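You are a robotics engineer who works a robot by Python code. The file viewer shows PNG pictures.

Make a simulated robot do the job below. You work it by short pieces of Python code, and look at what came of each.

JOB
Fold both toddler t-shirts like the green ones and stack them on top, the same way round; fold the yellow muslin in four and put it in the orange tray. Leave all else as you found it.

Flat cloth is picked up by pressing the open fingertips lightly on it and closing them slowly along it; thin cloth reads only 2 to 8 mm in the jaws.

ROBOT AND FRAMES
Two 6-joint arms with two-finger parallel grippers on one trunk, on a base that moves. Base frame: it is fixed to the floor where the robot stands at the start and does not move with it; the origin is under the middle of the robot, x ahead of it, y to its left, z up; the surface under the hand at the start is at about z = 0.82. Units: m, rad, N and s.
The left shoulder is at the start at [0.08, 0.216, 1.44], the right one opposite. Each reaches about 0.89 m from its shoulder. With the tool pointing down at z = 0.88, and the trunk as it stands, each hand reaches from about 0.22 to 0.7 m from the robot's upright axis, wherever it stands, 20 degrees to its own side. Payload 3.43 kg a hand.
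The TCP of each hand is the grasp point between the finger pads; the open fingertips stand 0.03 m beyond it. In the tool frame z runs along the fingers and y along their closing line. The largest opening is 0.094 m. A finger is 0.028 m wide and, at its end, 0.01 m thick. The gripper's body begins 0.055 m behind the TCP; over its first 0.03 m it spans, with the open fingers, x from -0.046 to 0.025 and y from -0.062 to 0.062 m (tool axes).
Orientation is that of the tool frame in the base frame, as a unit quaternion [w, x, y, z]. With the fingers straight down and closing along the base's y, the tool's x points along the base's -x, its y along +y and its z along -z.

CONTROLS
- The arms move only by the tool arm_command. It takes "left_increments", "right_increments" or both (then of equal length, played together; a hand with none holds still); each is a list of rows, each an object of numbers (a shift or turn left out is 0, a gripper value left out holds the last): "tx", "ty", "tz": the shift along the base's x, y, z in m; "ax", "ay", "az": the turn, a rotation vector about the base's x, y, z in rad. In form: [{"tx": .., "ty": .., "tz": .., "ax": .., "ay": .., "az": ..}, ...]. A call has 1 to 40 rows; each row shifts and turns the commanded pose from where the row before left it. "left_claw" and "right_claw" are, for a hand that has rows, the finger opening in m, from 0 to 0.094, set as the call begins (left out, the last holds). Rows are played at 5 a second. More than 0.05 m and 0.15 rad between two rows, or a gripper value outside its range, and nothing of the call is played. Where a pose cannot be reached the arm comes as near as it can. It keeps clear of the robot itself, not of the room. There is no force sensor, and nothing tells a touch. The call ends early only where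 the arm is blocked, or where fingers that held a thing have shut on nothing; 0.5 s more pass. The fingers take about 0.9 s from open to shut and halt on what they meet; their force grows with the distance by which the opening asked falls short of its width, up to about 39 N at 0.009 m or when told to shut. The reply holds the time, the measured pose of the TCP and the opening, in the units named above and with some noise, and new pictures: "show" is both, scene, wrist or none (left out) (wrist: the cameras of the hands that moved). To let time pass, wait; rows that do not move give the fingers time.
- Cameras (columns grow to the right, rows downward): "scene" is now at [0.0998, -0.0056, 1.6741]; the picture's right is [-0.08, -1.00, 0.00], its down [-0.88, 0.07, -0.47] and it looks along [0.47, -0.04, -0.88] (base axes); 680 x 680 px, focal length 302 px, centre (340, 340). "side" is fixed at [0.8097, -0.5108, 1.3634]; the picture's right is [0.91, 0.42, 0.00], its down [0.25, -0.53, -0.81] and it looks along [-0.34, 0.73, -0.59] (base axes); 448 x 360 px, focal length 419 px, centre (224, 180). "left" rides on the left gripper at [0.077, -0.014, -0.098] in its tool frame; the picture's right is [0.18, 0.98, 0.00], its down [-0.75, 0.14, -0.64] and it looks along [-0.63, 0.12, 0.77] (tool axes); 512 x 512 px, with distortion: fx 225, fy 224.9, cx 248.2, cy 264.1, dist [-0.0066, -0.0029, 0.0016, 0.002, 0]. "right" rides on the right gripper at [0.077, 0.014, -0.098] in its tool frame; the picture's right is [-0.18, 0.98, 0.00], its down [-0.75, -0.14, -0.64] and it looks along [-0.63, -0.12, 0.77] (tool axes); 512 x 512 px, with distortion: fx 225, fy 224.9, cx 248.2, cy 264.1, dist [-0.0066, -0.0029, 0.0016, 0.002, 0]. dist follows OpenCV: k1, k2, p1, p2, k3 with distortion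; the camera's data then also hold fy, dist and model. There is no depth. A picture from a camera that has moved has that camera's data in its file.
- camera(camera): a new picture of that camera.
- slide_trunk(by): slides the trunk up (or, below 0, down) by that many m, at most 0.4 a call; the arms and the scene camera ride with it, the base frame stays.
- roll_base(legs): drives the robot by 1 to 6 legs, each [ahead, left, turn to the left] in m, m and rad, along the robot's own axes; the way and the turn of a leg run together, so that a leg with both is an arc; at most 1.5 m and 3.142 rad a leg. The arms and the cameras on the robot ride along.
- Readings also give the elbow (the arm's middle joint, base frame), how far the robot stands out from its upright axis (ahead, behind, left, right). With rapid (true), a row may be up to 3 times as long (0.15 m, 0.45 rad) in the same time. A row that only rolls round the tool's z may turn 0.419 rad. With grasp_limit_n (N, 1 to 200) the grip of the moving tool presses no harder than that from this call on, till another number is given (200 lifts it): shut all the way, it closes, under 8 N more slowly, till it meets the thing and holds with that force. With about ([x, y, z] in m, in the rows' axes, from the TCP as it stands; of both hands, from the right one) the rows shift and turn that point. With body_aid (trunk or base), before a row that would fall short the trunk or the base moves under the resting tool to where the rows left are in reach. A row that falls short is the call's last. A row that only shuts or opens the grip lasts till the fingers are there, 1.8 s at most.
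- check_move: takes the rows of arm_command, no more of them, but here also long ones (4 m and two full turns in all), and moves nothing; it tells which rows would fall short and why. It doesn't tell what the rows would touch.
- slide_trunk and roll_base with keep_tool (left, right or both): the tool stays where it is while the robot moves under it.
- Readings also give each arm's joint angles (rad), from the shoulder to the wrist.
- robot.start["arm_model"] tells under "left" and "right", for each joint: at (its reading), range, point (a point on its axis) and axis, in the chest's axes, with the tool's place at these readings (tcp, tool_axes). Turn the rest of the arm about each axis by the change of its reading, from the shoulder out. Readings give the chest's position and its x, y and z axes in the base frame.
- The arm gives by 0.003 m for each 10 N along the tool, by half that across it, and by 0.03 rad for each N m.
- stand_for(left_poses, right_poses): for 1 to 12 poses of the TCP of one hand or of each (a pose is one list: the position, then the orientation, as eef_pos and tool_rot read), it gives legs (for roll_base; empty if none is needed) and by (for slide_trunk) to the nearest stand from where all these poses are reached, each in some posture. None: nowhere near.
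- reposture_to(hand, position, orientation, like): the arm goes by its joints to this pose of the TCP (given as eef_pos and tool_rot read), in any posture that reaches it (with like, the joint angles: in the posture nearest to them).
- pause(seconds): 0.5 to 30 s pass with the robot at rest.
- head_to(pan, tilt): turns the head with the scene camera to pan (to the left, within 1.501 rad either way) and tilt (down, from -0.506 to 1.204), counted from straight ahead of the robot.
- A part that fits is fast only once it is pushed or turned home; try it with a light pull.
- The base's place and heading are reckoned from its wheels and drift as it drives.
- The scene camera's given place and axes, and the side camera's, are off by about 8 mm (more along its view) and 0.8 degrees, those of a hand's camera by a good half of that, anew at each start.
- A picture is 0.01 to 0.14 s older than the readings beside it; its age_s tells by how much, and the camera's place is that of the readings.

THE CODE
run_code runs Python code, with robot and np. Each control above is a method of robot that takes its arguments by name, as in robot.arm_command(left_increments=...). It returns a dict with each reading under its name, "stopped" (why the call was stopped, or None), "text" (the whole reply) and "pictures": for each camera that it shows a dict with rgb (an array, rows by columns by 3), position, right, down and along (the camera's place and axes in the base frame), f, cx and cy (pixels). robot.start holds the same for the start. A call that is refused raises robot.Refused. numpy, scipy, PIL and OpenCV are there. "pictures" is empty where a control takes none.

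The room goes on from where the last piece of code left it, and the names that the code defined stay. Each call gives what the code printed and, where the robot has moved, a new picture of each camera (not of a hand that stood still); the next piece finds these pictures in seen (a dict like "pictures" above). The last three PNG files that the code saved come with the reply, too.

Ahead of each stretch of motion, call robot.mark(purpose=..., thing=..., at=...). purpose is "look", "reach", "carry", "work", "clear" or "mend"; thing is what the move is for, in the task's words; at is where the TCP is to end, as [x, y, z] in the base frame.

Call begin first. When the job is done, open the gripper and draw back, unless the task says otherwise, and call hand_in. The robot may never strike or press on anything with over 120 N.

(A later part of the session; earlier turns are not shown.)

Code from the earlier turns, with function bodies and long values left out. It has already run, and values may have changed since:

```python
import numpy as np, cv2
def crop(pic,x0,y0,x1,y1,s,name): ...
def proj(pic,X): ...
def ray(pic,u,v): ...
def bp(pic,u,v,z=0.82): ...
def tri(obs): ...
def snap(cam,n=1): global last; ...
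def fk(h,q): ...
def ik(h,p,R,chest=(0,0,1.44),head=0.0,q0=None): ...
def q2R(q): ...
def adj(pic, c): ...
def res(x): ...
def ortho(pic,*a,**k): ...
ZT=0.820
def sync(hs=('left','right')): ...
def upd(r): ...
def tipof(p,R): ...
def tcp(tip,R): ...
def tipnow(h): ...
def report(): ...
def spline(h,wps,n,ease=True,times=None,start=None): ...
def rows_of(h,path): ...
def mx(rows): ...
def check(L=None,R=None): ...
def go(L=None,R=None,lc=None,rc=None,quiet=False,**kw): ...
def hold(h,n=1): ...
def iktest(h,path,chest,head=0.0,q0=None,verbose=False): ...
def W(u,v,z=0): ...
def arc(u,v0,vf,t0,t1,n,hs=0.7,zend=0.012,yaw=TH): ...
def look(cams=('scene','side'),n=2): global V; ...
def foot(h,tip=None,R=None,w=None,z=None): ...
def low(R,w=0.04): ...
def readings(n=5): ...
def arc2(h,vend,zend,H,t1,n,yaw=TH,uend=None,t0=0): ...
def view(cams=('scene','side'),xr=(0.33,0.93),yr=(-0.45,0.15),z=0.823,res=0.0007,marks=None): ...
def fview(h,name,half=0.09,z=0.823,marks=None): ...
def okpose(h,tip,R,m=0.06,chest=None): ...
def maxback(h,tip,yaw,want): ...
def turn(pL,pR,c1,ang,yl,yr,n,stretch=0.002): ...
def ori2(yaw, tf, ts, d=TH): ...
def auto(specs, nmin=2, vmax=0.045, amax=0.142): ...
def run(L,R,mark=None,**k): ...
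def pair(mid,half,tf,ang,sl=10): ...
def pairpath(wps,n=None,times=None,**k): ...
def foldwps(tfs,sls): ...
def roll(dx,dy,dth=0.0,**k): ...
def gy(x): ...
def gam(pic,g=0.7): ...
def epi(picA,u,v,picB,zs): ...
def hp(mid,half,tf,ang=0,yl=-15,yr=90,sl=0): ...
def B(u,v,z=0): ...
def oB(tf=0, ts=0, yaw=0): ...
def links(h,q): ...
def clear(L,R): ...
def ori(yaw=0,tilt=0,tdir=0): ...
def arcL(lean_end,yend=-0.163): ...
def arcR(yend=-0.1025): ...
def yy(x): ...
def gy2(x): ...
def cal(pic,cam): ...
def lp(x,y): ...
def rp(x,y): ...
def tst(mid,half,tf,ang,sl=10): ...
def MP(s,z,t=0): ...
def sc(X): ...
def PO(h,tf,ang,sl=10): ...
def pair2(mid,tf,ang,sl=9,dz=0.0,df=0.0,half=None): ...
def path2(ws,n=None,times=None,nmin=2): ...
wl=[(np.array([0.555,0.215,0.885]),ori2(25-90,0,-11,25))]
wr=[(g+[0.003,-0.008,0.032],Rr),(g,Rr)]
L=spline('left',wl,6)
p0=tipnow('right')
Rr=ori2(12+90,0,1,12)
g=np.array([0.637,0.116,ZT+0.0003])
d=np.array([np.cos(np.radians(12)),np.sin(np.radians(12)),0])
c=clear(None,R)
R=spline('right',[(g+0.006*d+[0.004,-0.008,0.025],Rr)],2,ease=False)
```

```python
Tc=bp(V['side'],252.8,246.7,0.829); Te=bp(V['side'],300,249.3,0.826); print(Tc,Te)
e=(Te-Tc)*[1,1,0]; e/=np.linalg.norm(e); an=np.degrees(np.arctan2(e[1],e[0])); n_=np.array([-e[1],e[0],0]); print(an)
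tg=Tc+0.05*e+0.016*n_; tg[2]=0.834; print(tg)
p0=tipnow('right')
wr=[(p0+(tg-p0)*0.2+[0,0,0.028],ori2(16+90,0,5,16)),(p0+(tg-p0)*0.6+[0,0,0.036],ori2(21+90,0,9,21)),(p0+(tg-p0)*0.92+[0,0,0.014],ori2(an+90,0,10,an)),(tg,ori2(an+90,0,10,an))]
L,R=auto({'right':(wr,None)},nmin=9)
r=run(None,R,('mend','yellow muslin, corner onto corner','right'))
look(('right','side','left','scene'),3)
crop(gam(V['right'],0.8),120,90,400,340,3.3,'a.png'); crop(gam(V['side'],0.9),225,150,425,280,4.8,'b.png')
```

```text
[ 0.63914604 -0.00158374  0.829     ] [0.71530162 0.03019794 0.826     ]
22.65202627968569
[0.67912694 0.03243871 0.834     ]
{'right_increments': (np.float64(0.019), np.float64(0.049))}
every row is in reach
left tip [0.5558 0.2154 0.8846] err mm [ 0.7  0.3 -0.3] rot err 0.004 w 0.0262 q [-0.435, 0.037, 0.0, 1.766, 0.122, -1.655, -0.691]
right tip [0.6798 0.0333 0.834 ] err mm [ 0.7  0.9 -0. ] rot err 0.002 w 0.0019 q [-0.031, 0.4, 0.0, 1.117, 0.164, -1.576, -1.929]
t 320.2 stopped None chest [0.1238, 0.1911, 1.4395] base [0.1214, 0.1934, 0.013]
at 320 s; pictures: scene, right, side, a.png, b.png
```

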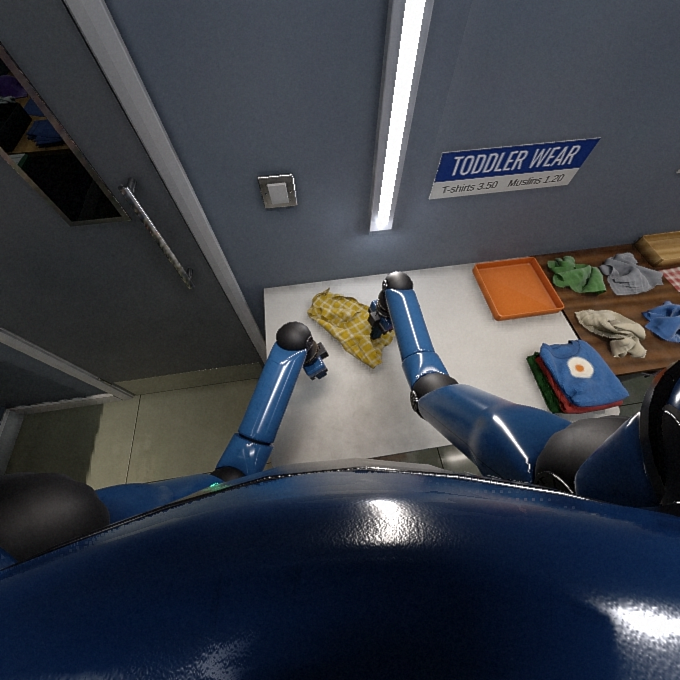

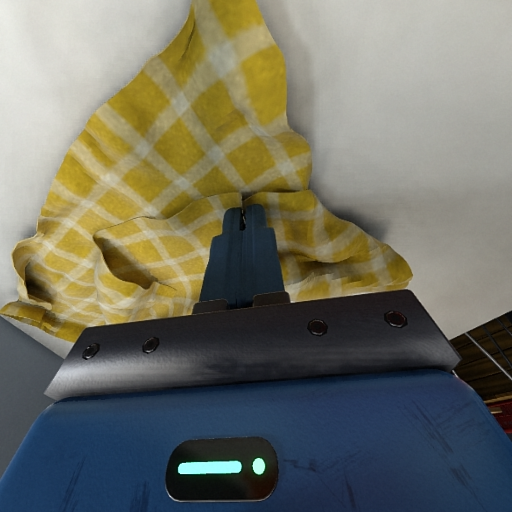

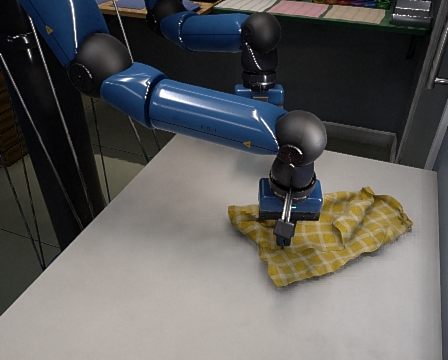

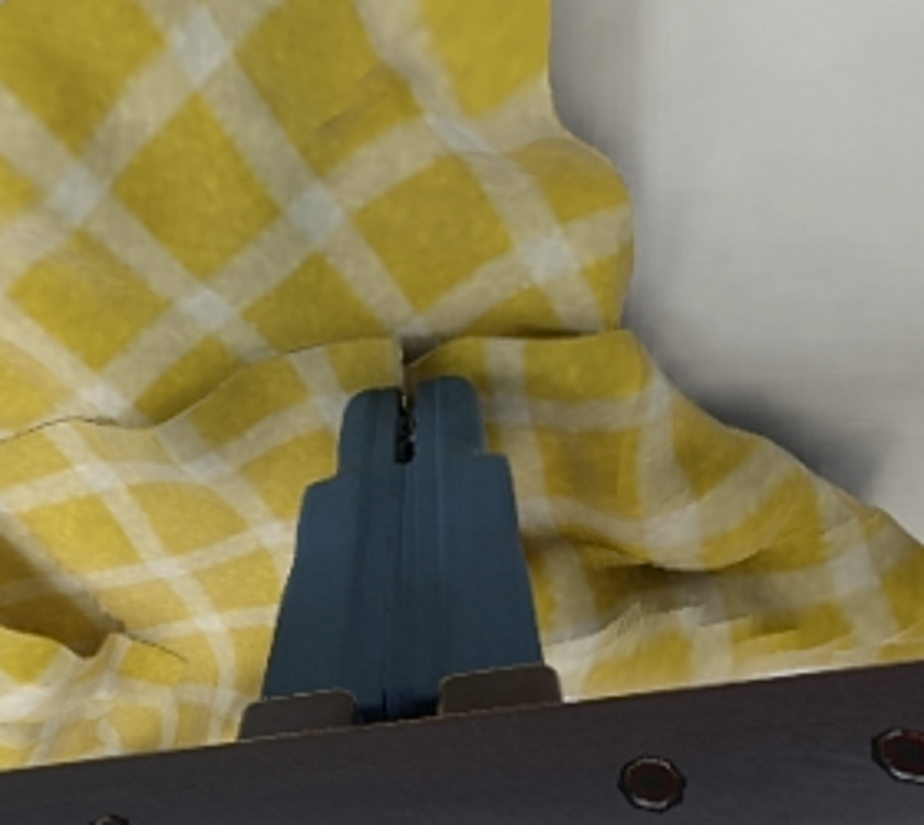

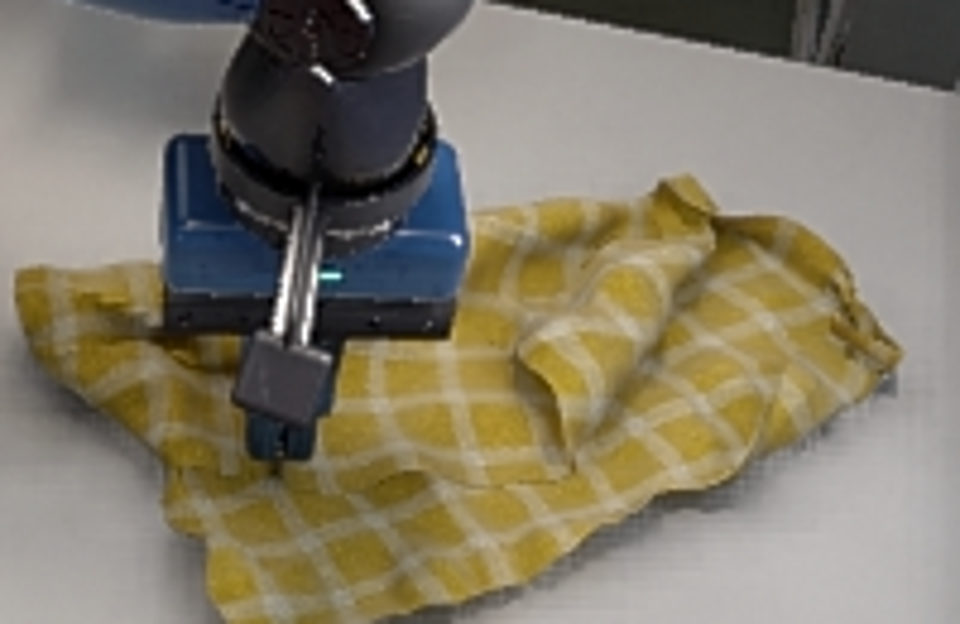

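```python
look(('right','side','left','scene'),6)
crop(gam(V['right'],0.8),0,200,200,345,4.8,'a.png'); crop(gam(V['side'],0.9),315,175,420,260,9,'b.png')
ortho(V['scene'],'c.png',xr=(0.54,0.92),yr=(-0.12,0.28),z=0.828,res=0.0005)
```

```text
at 320 s; pictures: a.png, b.png, c.png
```

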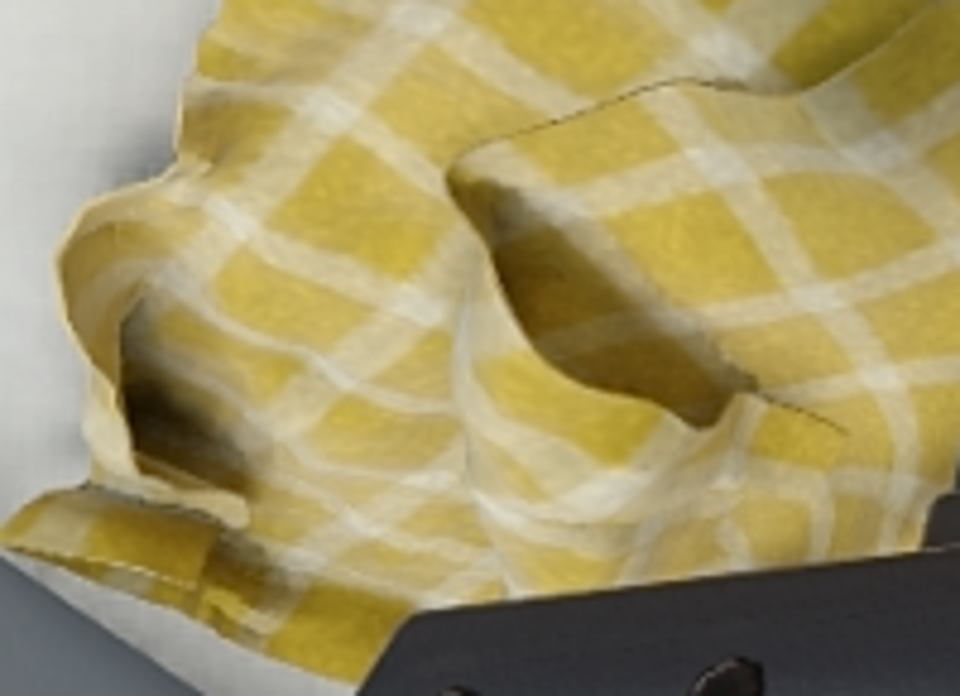

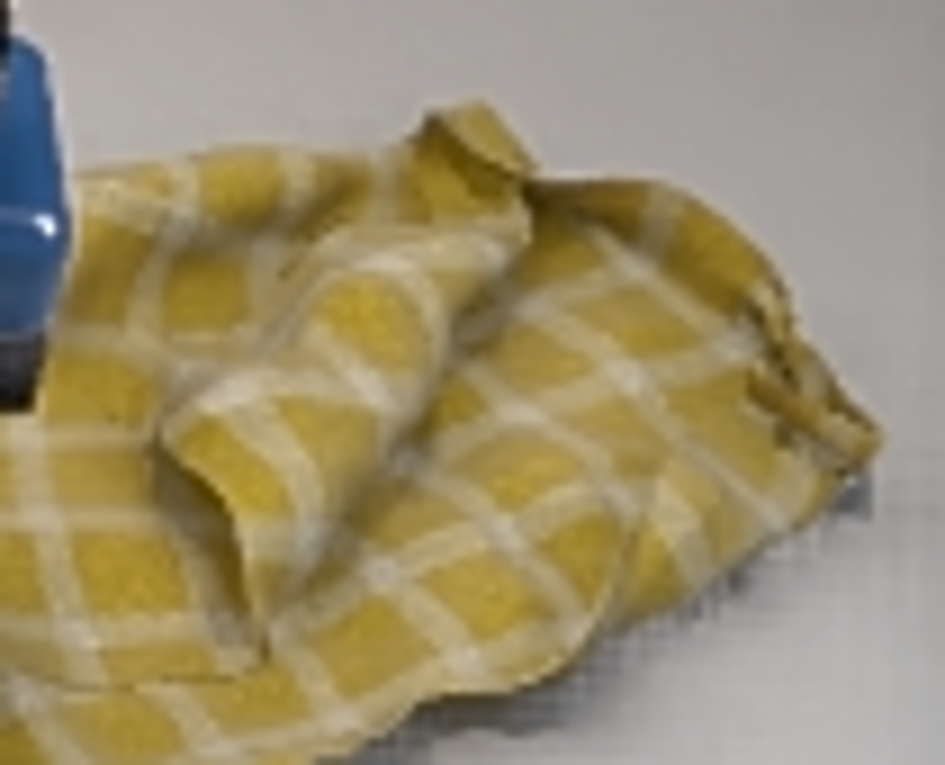

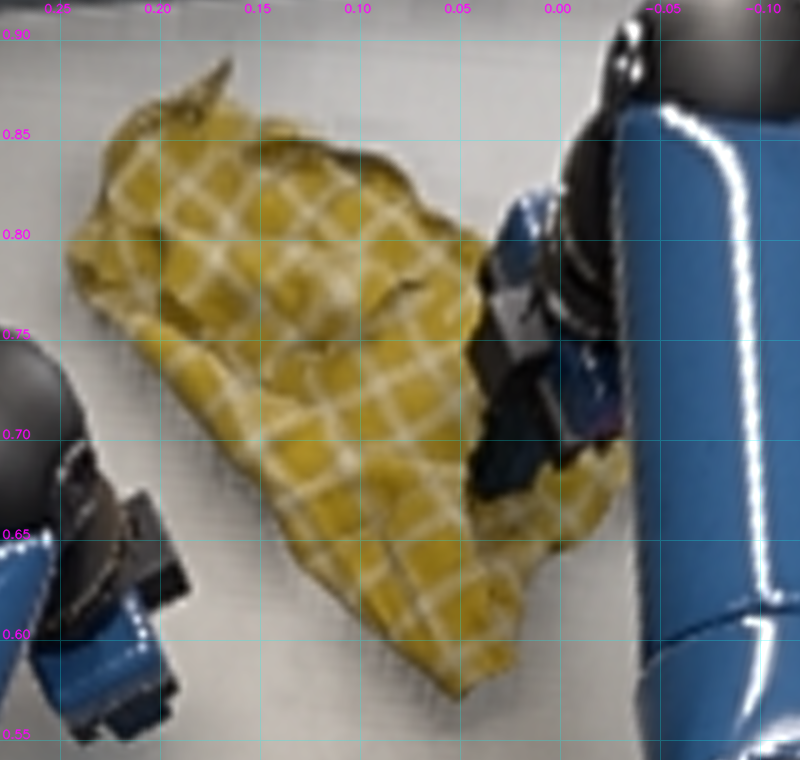

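```python
wr=[(np.array([0.60,0.02,0.835]),ori2(110,0,11,20)),(np.array([0.515,0.012,0.834]),ori2(105,0,13,15))]
wl=[(np.array([0.59,0.19,0.888]),ori2(-83,0,-9,7)),(np.array([0.595,0.145,0.885]),ori2(-100,0,-6,-10))]
L,R=auto({'left':(wl,[1,2]),'right':(wr,[1,2])},nmin=8)
c=clear(L,R); print(len(L),c); assert c.min()>0.005
r=run(L,R,('mend','yellow muslin, slide it nearer','right'),lc=0.028)
look(('right','side','left','scene'),4)
ortho(gam(V['left'],0.7),'a.png',xr=(0.50,0.76),yr=(-0.02,0.24),z=0.828,res=0.00033,grid=0.02)
crop(gam(V['side'],0.9),130,150,350,290,4.3,'b.png')
ortho(gam(V['right'],0.8),'c.png',xr=(0.50,0.76),yr=(-0.02,0.24),z=0.828,res=0.00033,grid=0.02)
```

```text
8 [0.158 0.155 0.139 0.124 0.112 0.102 0.094 0.089]
{'left_increments': (np.float64(0.013), np.float64(0.098)), 'right_increments': (np.float64(0.026), np.float64(0.029))}
every row is in reach
left tip [0.595  0.1452 0.885 ] err mm [ 0.1  0.2 -0. ] rot err 0.004 w 0.0262 q [-0.548, 0.305, 0.0, 1.424, 0.099, -1.693, -1.19]
right tip [0.5152 0.0121 0.8345] err mm [0.3 0.1 0.5] rot err 0.003 w 0.0019 q [0.056, -0.087, 0.0, 1.738, 0.218, -1.719, -1.855]
t 322.2 stopped None chest [0.1232, 0.1909, 1.4395] base [0.1214, 0.1934, 0.013]
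at 322 s; pictures: scene, right, left, side, a.png, b.png, c.png
```

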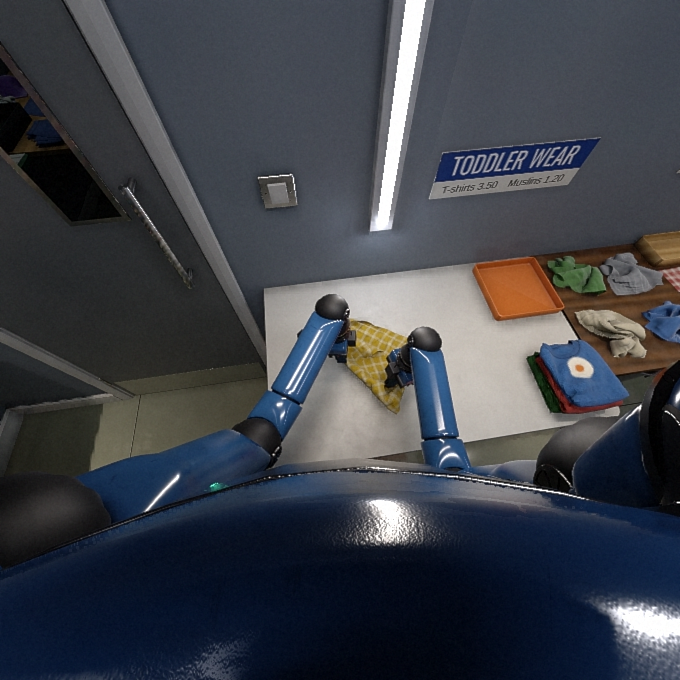

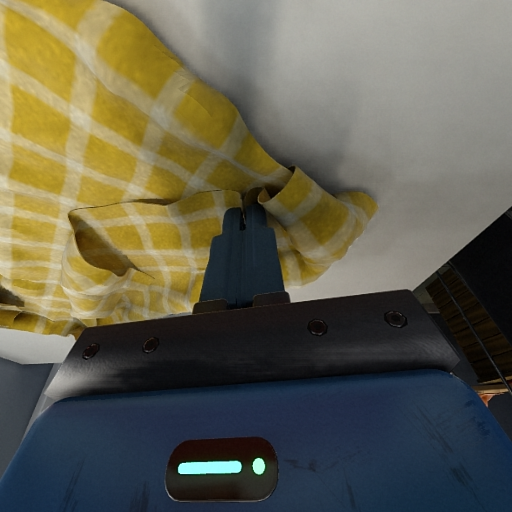

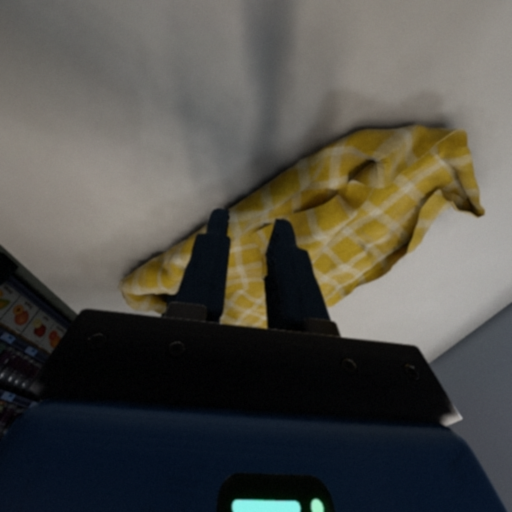

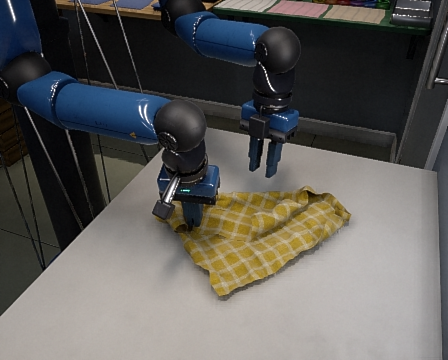

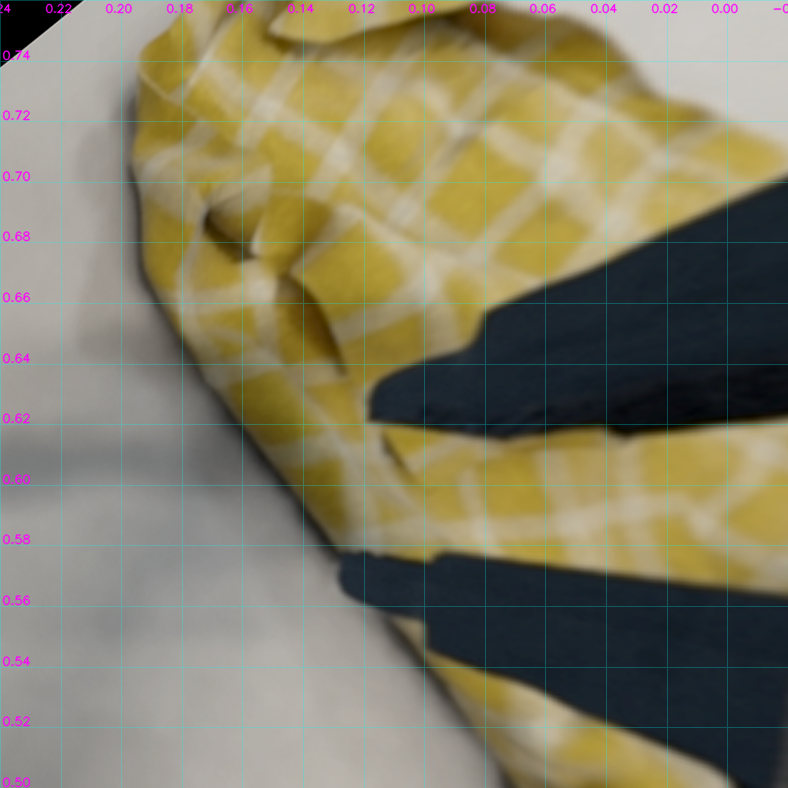

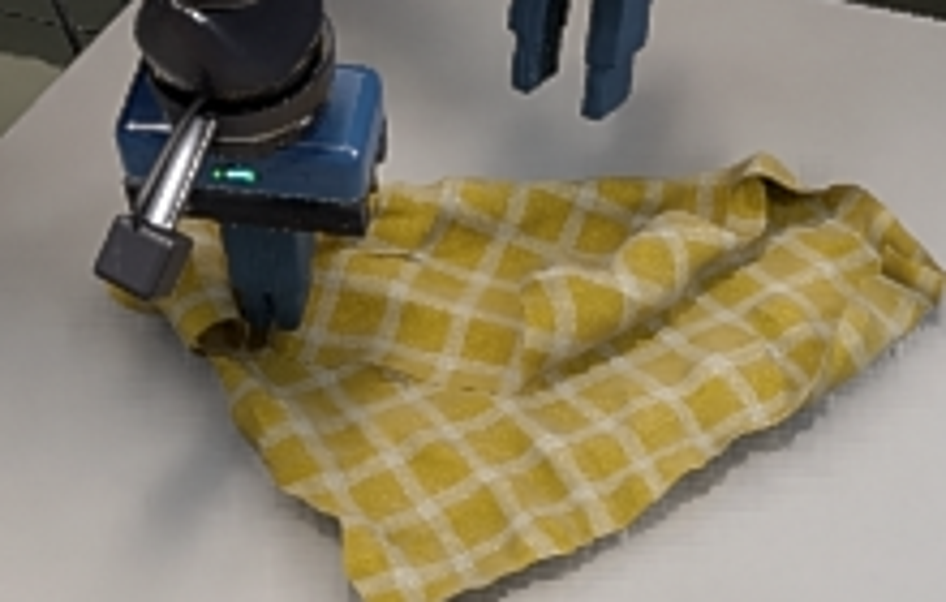

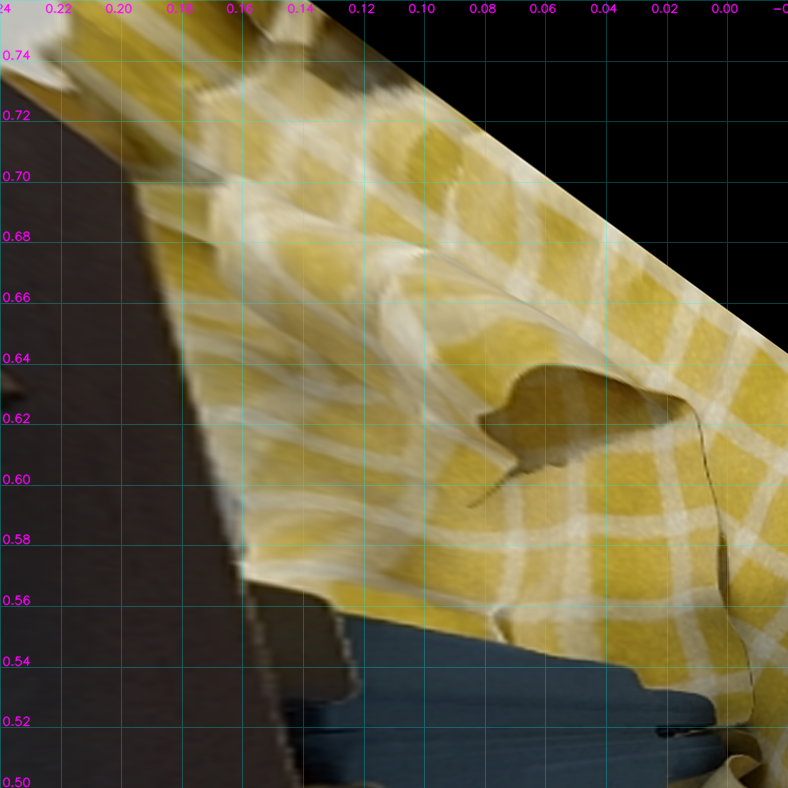

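```python
RL=ori(-94,0,0); g=np.array([0.629,0.090,ZT+0.002]); d=np.array([np.cos(np.radians(-4)),np.sin(np.radians(-4)),0])
L=spline('left',[(g+[-0.004,0.008,0.035],RL),(g,RL)],6)
c=clear(L,None); print(c); assert c.min()>0.005
r=run(L,None,('mend','yellow muslin, second upper corner'),lc=0.03)
L=spline('left',[(g+0.002*d,RL)],5,ease=False)
r=run(L,None,None,lc=0.0)
L=spline('left',[(g+[0.004,0,0.03],RL)],2,ease=False)
r=run(L,None,None)
look(('right','side','left'),3)
crop(gam(V['left'],0.7),130,110,400,330,3.4,'a.png'); crop(gam(V['right'],0.8),0,150,280,345,3.3,'b.png'); crop(gam(V['side'],0.9),170,150,370,300,4.6,'c.png')
```

```text
[0.077 0.059 0.04  0.026 0.02  0.018]
{'left_increments': (np.float64(0.02), np.float64(0.045))}
every row is in reach
left tip [0.6296 0.0906 0.8221] err mm [0.5 0.6 0.1] rot err 0.004 w 0.0304 q [-0.646, 0.574, 0.0, 0.801, -0.002, -1.372, -1.0]
right tip [0.5151 0.013  0.8344] err mm [0.2 1.  0.4] rot err 0.003 w 0.0019 q [0.052, -0.087, 0.0, 1.737, 0.218, -1.717, -1.854]
t 324.0 stopped None chest [0.1232, 0.1912, 1.4396] base [0.1214, 0.1935, 0.013]
{'left_increments': (np.float64(0.0), np.float64(0.0))}
every row is in reach
left tip [0.6316 0.0901 0.8222] err mm [0.6 0.2 0.2] rot err 0.003 w 0.0019 q [-0.644, 0.585, 0.0, 0.782, 0.0, -1.367, -1.002]
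right tip [0.5152 0.013  0.8343] err mm [0.3 1.  0.3] rot err 0.003 w 0.0019 q [0.052, -0.087, 0.0, 1.737, 0.218, -1.717, -1.854]
t 326.4 stopped None chest [0.1233, 0.1911, 1.4395] base [0.1214, 0.1934, 0.013]
{'left_increments': (np.float64(0.015), np.float64(0.0))}
every row is in reach
left tip [0.6331 0.0908 0.8519] err mm [ 0.   0.8 -0.1] rot err 0.004 w 0.0019 q [-0.642, 0.553, 0.0, 0.934, 0.0, -1.485, -1.005]
right tip [0.5152 0.013  0.8344] err mm [0.3 1.  0.4] rot err 0.003 w 0.0019 q [0.052, -0.087, 0.0, 1.738, 0.218, -1.717, -1.854]
t 327.1 stopped None chest [0.1232, 0.1911, 1.4395] base [0.1214, 0.1934, 0.013]
at 327 s; pictures: scene, left, side, a.png, b.png, c.png
```

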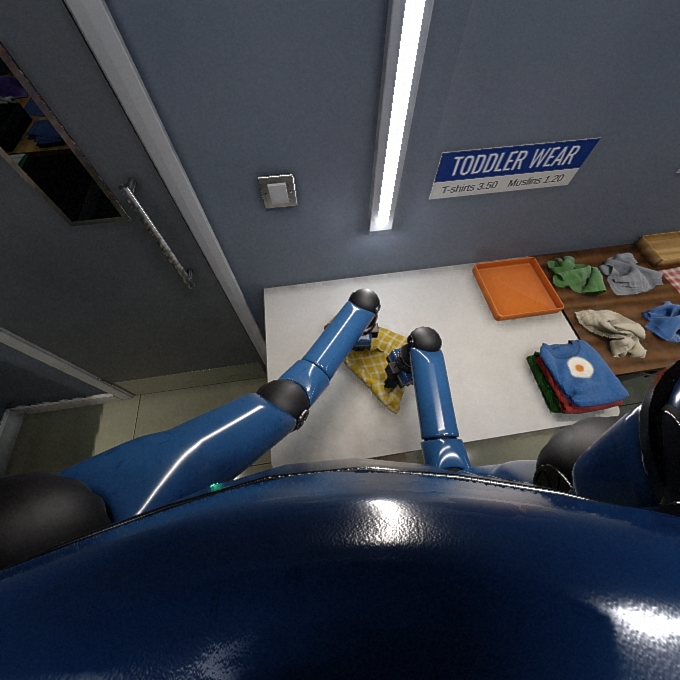

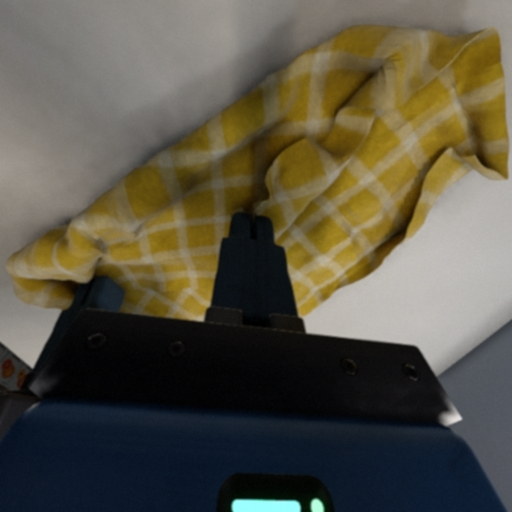

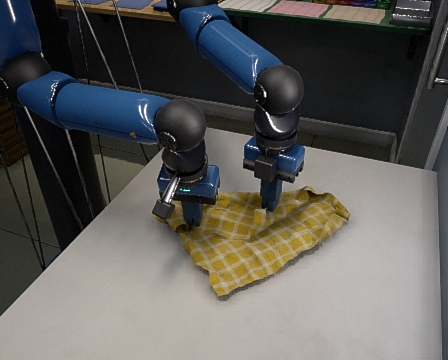

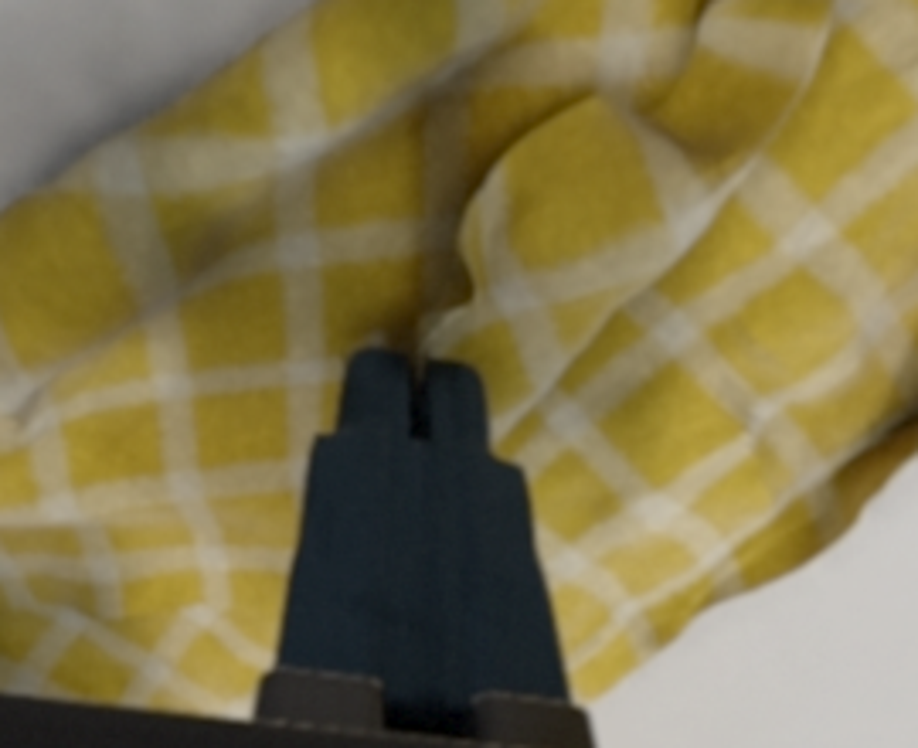

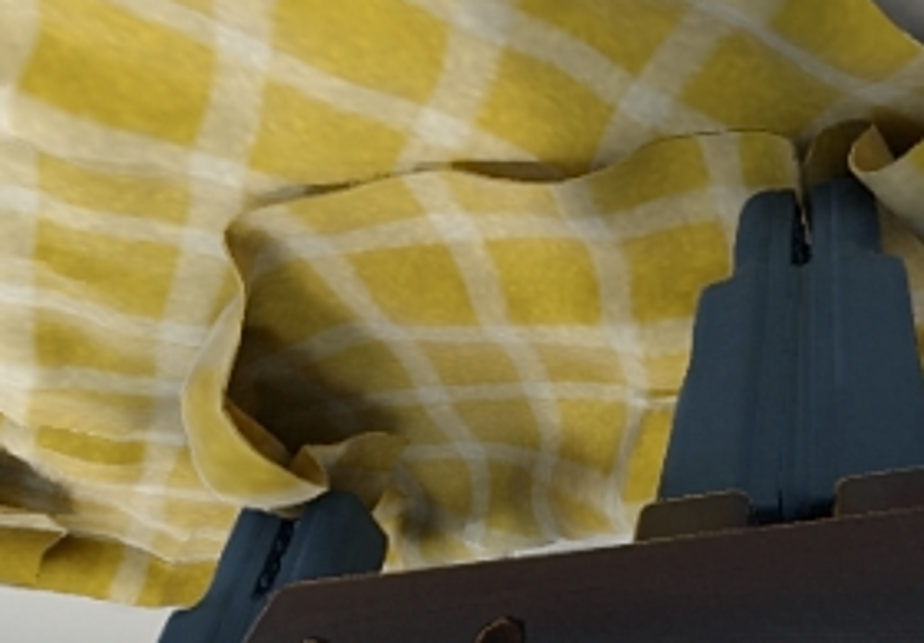

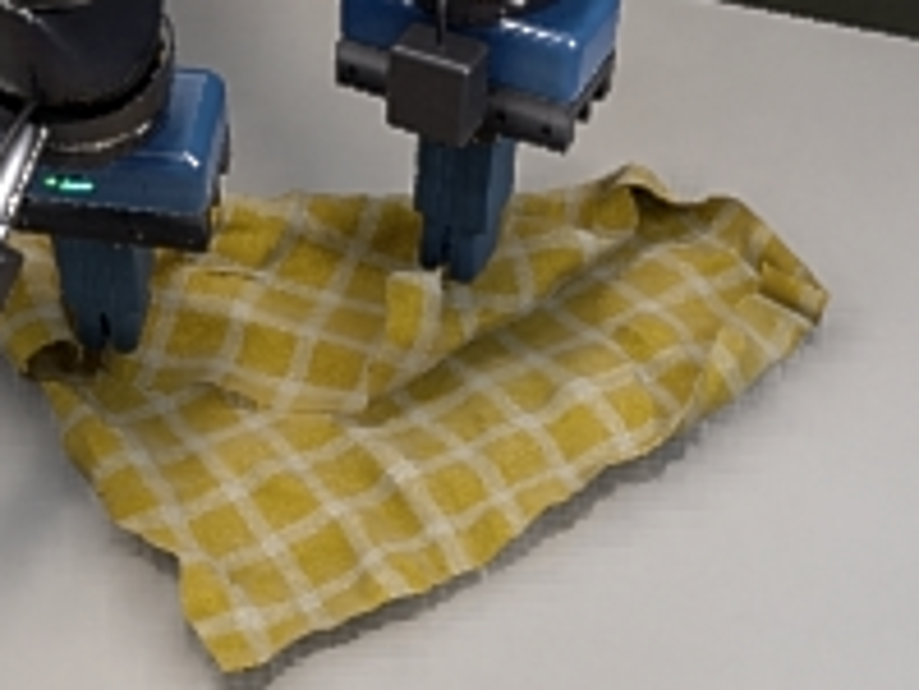

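```python
def oR(tf,ang,sl): return ori2(ang+90,tf,sl,ang)
def oL(tf,ang,sl): return ori2(ang-90,tf,-sl,ang)
wr=[(np.array([0.517,0.02,0.89]),oR(7,17,13)),(np.array([0.532,0.025,0.98]),oR(21,21,12)),(np.array([0.55,0.015,1.06]),oR(34,24,12)),(np.array([0.487,0.065,1.01]),oR(29,28,12)),(np.array([0.43,0.115,0.955]),oR(20,30,12))]
wl=[(np.array([0.66,0.105,0.91]),oL(8,-5,2)),(np.array([0.705,0.122,0.985]),oL(20,-8,4)),(np.array([0.726,0.124,1.055]),oL(30,-10,5)),(np.array([0.663,0.175,1.005]),oL(21,-12,6)),(np.array([0.606,0.225,0.95]),oL(10,-13,6))]
tt=[1.3,2.9,4.4,6.3,8.2]
L,R=auto({'left':(wl,tt),'right':(wr,tt)},nmin=20)
c=clear(L,R); print(len(L),c, np.round([np.linalg.norm(l[0]-r_[0]) for l,r_ in zip(L,R)],3)); check(L,R)
```

```text
20 [0.025 0.029 0.035 0.042 0.052 0.065 0.078 0.089 0.101 0.113 0.119 0.119
 0.118 0.118 0.116 0.114 0.112 0.11  0.109 0.108] [0.147 0.152 0.159 0.167 0.176 0.186 0.195 0.2   0.204 0.206 0.207 0.208
 0.208 0.208 0.208 0.208 0.208 0.208 0.208 0.208]
{'left_increments': (np.float64(0.031), np.float64(0.065)), 'right_increments': (np.float64(0.035), np.float64(0.08))}
every row is in reach
at 327 s; pictures: scene, side
```

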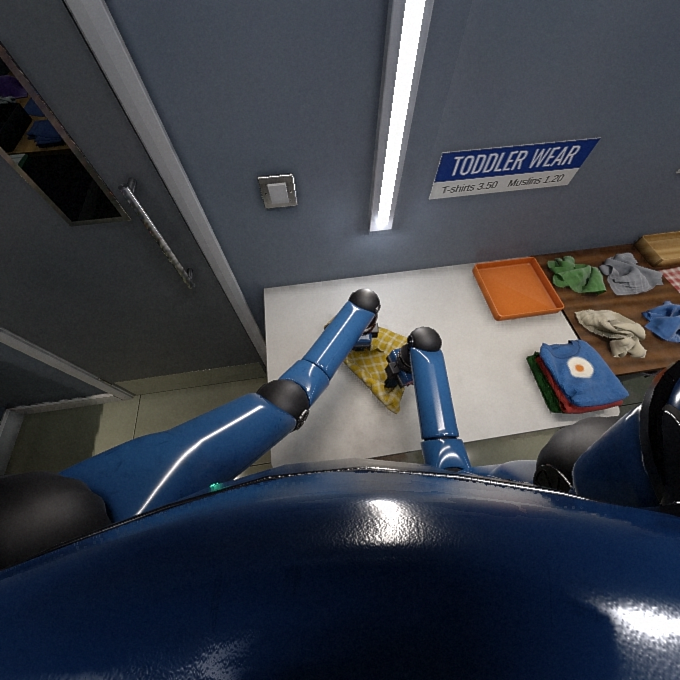

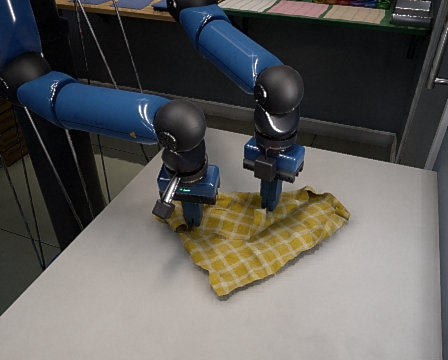

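```python
L,R=auto({'left':(wl[:3],tt[:3]),'right':(wr[:3],tt[:3])},nmin=11)
r=run(L,R,('mend','yellow muslin, open it again'))
look(('right','side','left','scene'),2)
crop(gam(V['side'],0.9),140,40,400,310,3.4,'a.png'); crop(V['scene'],290,250,450,410,5.5,'b.png')
```

```text
{'left_increments': (np.float64(0.028), np.float64(0.069)), 'right_increments': (np.float64(0.029), np.float64(0.08))}
every row is in reach
left tip [0.7219 0.1226 1.0549] err mm [-3.6 -1.1  0. ] rot err 0.021 w 0.0019 q [-0.538, 0.436, 0.0, 1.677, -0.073, -1.599, -1.272]
right tip [0.5538 0.0165 1.0613] err mm [3.5 1.6 1.1] rot err 0.014 w 0.0019 q [0.232, -0.138, 0.0, 2.405, 0.539, -1.838, -2.014]
t 329.8 stopped None chest [0.1233, 0.191, 1.4395] base [0.1214, 0.1934, 0.013]
at 330 s; pictures: scene, right, left, side, a.png, b.png
```

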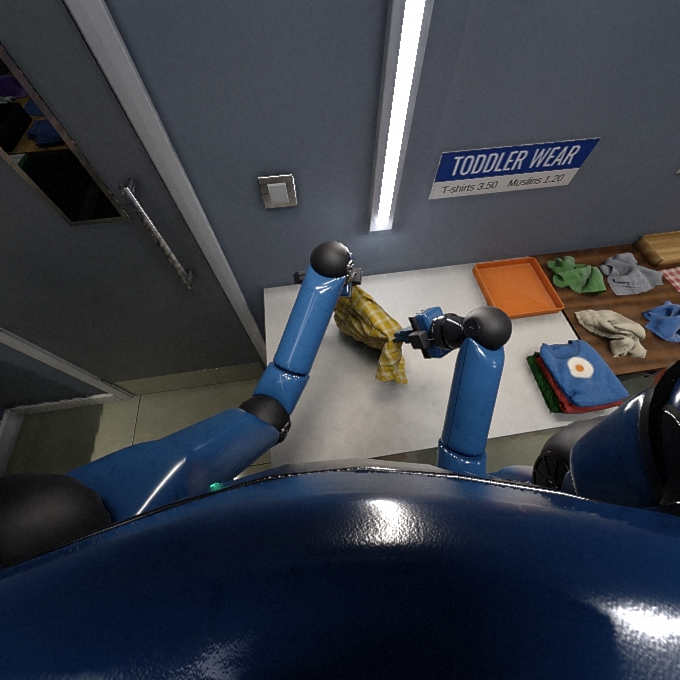

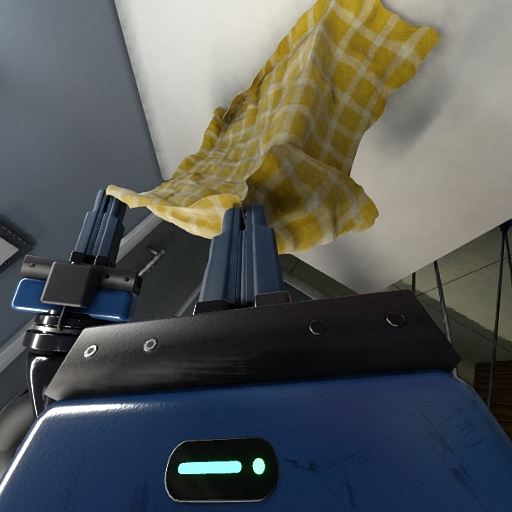

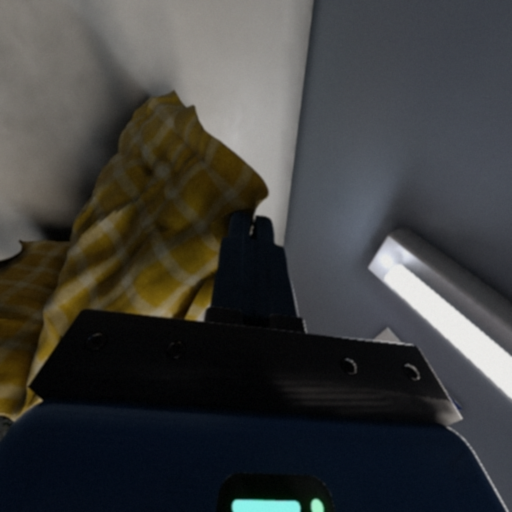

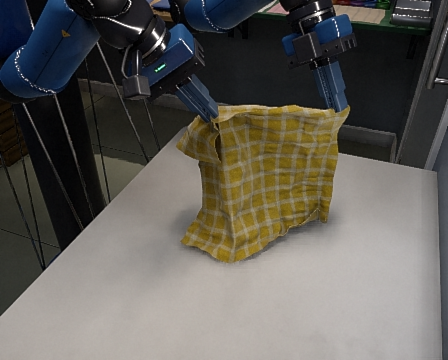

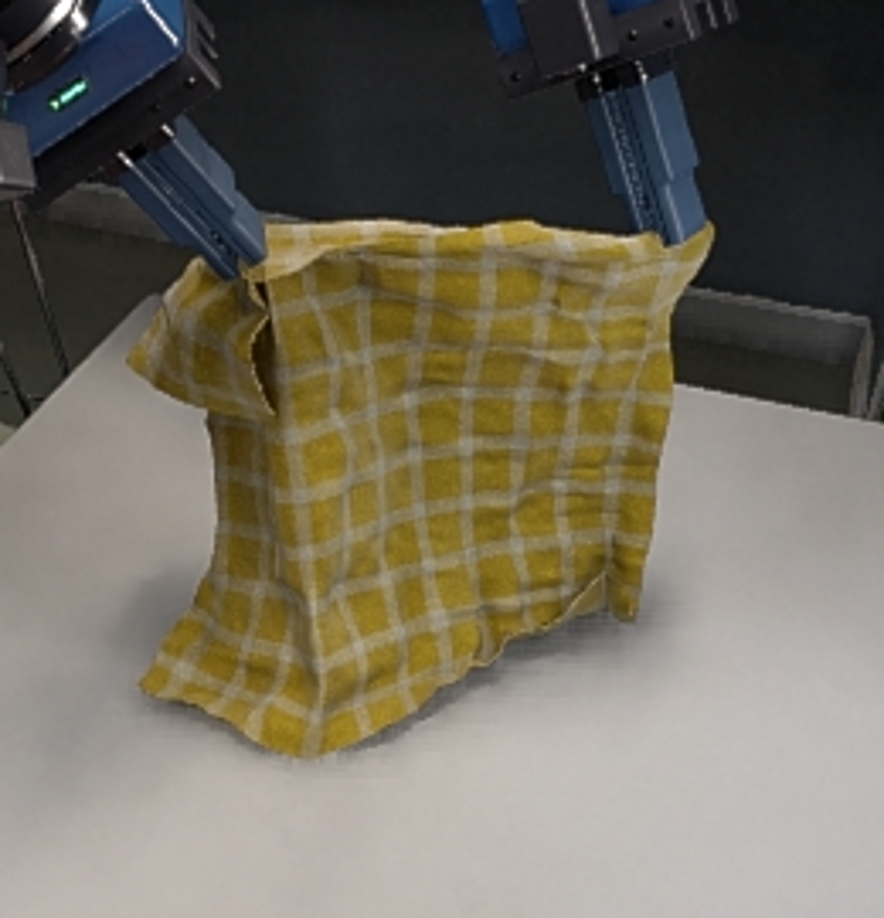

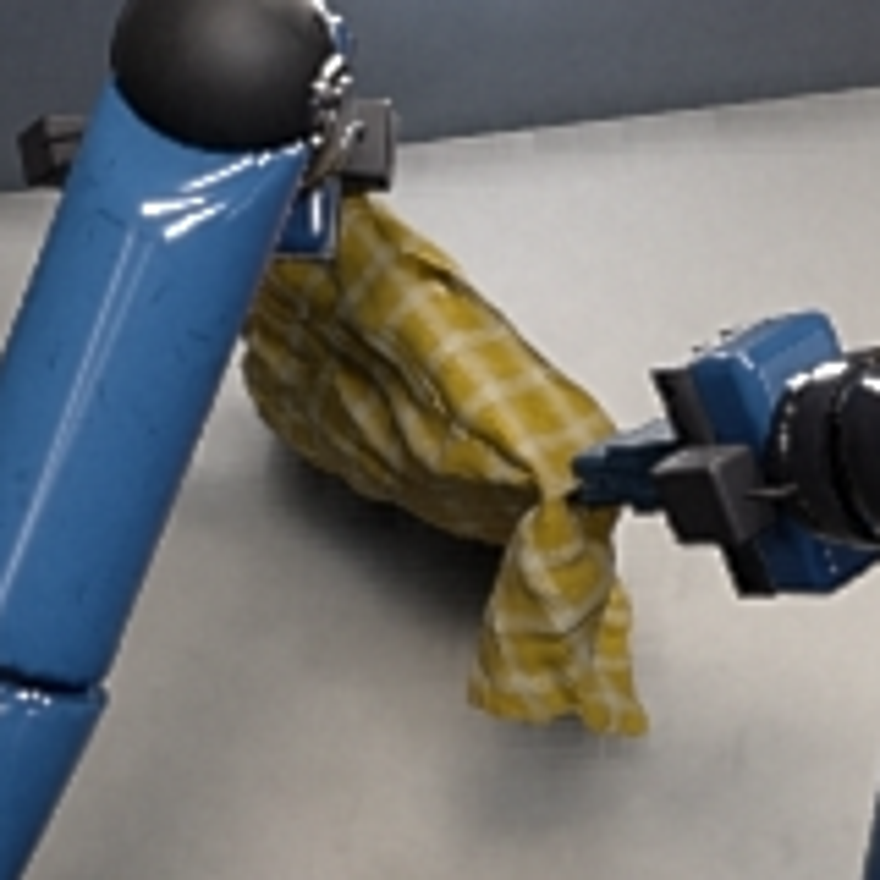

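```python
wr=[(np.array([0.548,0.024,1.052]),oR(33,24,12)),(np.array([0.492,0.068,1.005]),oR(28,28,12)),(np.array([0.435,0.118,0.95]),oR(19,30,12))]
wl=[(np.array([0.714,0.127,1.047]),oL(29,-10,5)),(np.array([0.658,0.172,1.0]),oL(21,-12,6)),(np.array([0.601,0.222,0.945]),oL(10,-13,6))]
tt=[0.6,2.4,4.3]
L,R=auto({'left':(wl,tt),'right':(wr,tt)},nmin=10)
c=clear(L,R); print(len(L),c.min(), np.round([np.linalg.norm(l[0]-r_[0]) for l,r_ in zip(L,R)],3)); assert c.min()>0.005
r=run(L,R,('work','yellow muslin, lay the first half'))
look(('right','side','left','scene'),3)
crop(gam(V['side'],0.9),110,80,370,310,3.6,'a.png'); ortho(V['side'],'b.png',xr=(0.36,0.80),yr=(-0.14,0.30),z=0.825,res=0.00055)
```

```text
10 0.095 [0.202 0.194 0.19  0.192 0.195 0.196 0.196 0.196 0.196 0.196]
{'left_increments': (np.float64(0.028), np.float64(0.051)), 'right_increments': (np.float64(0.029), np.float64(0.043))}
every row is in reach
left tip [0.5999 0.2224 0.9443] err mm [-1.1  0.5 -0.7] rot err 0.003 w 0.0019 q [-0.403, 0.141, 0.0, 1.826, 0.08, -1.778, -1.393]
right tip [0.4363 0.1192 0.9508] err mm [1.1 1.2 0.8] rot err 0.009 w 0.0019 q [-0.312, -0.415, 0.0, 2.337, 0.271, -1.627, -1.749]
t 332.7 stopped None chest [0.1235, 0.1913, 1.4395] base [0.1214, 0.1934, 0.013]
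at 333 s; pictures: scene, right, left, side, a.png, b.png
```

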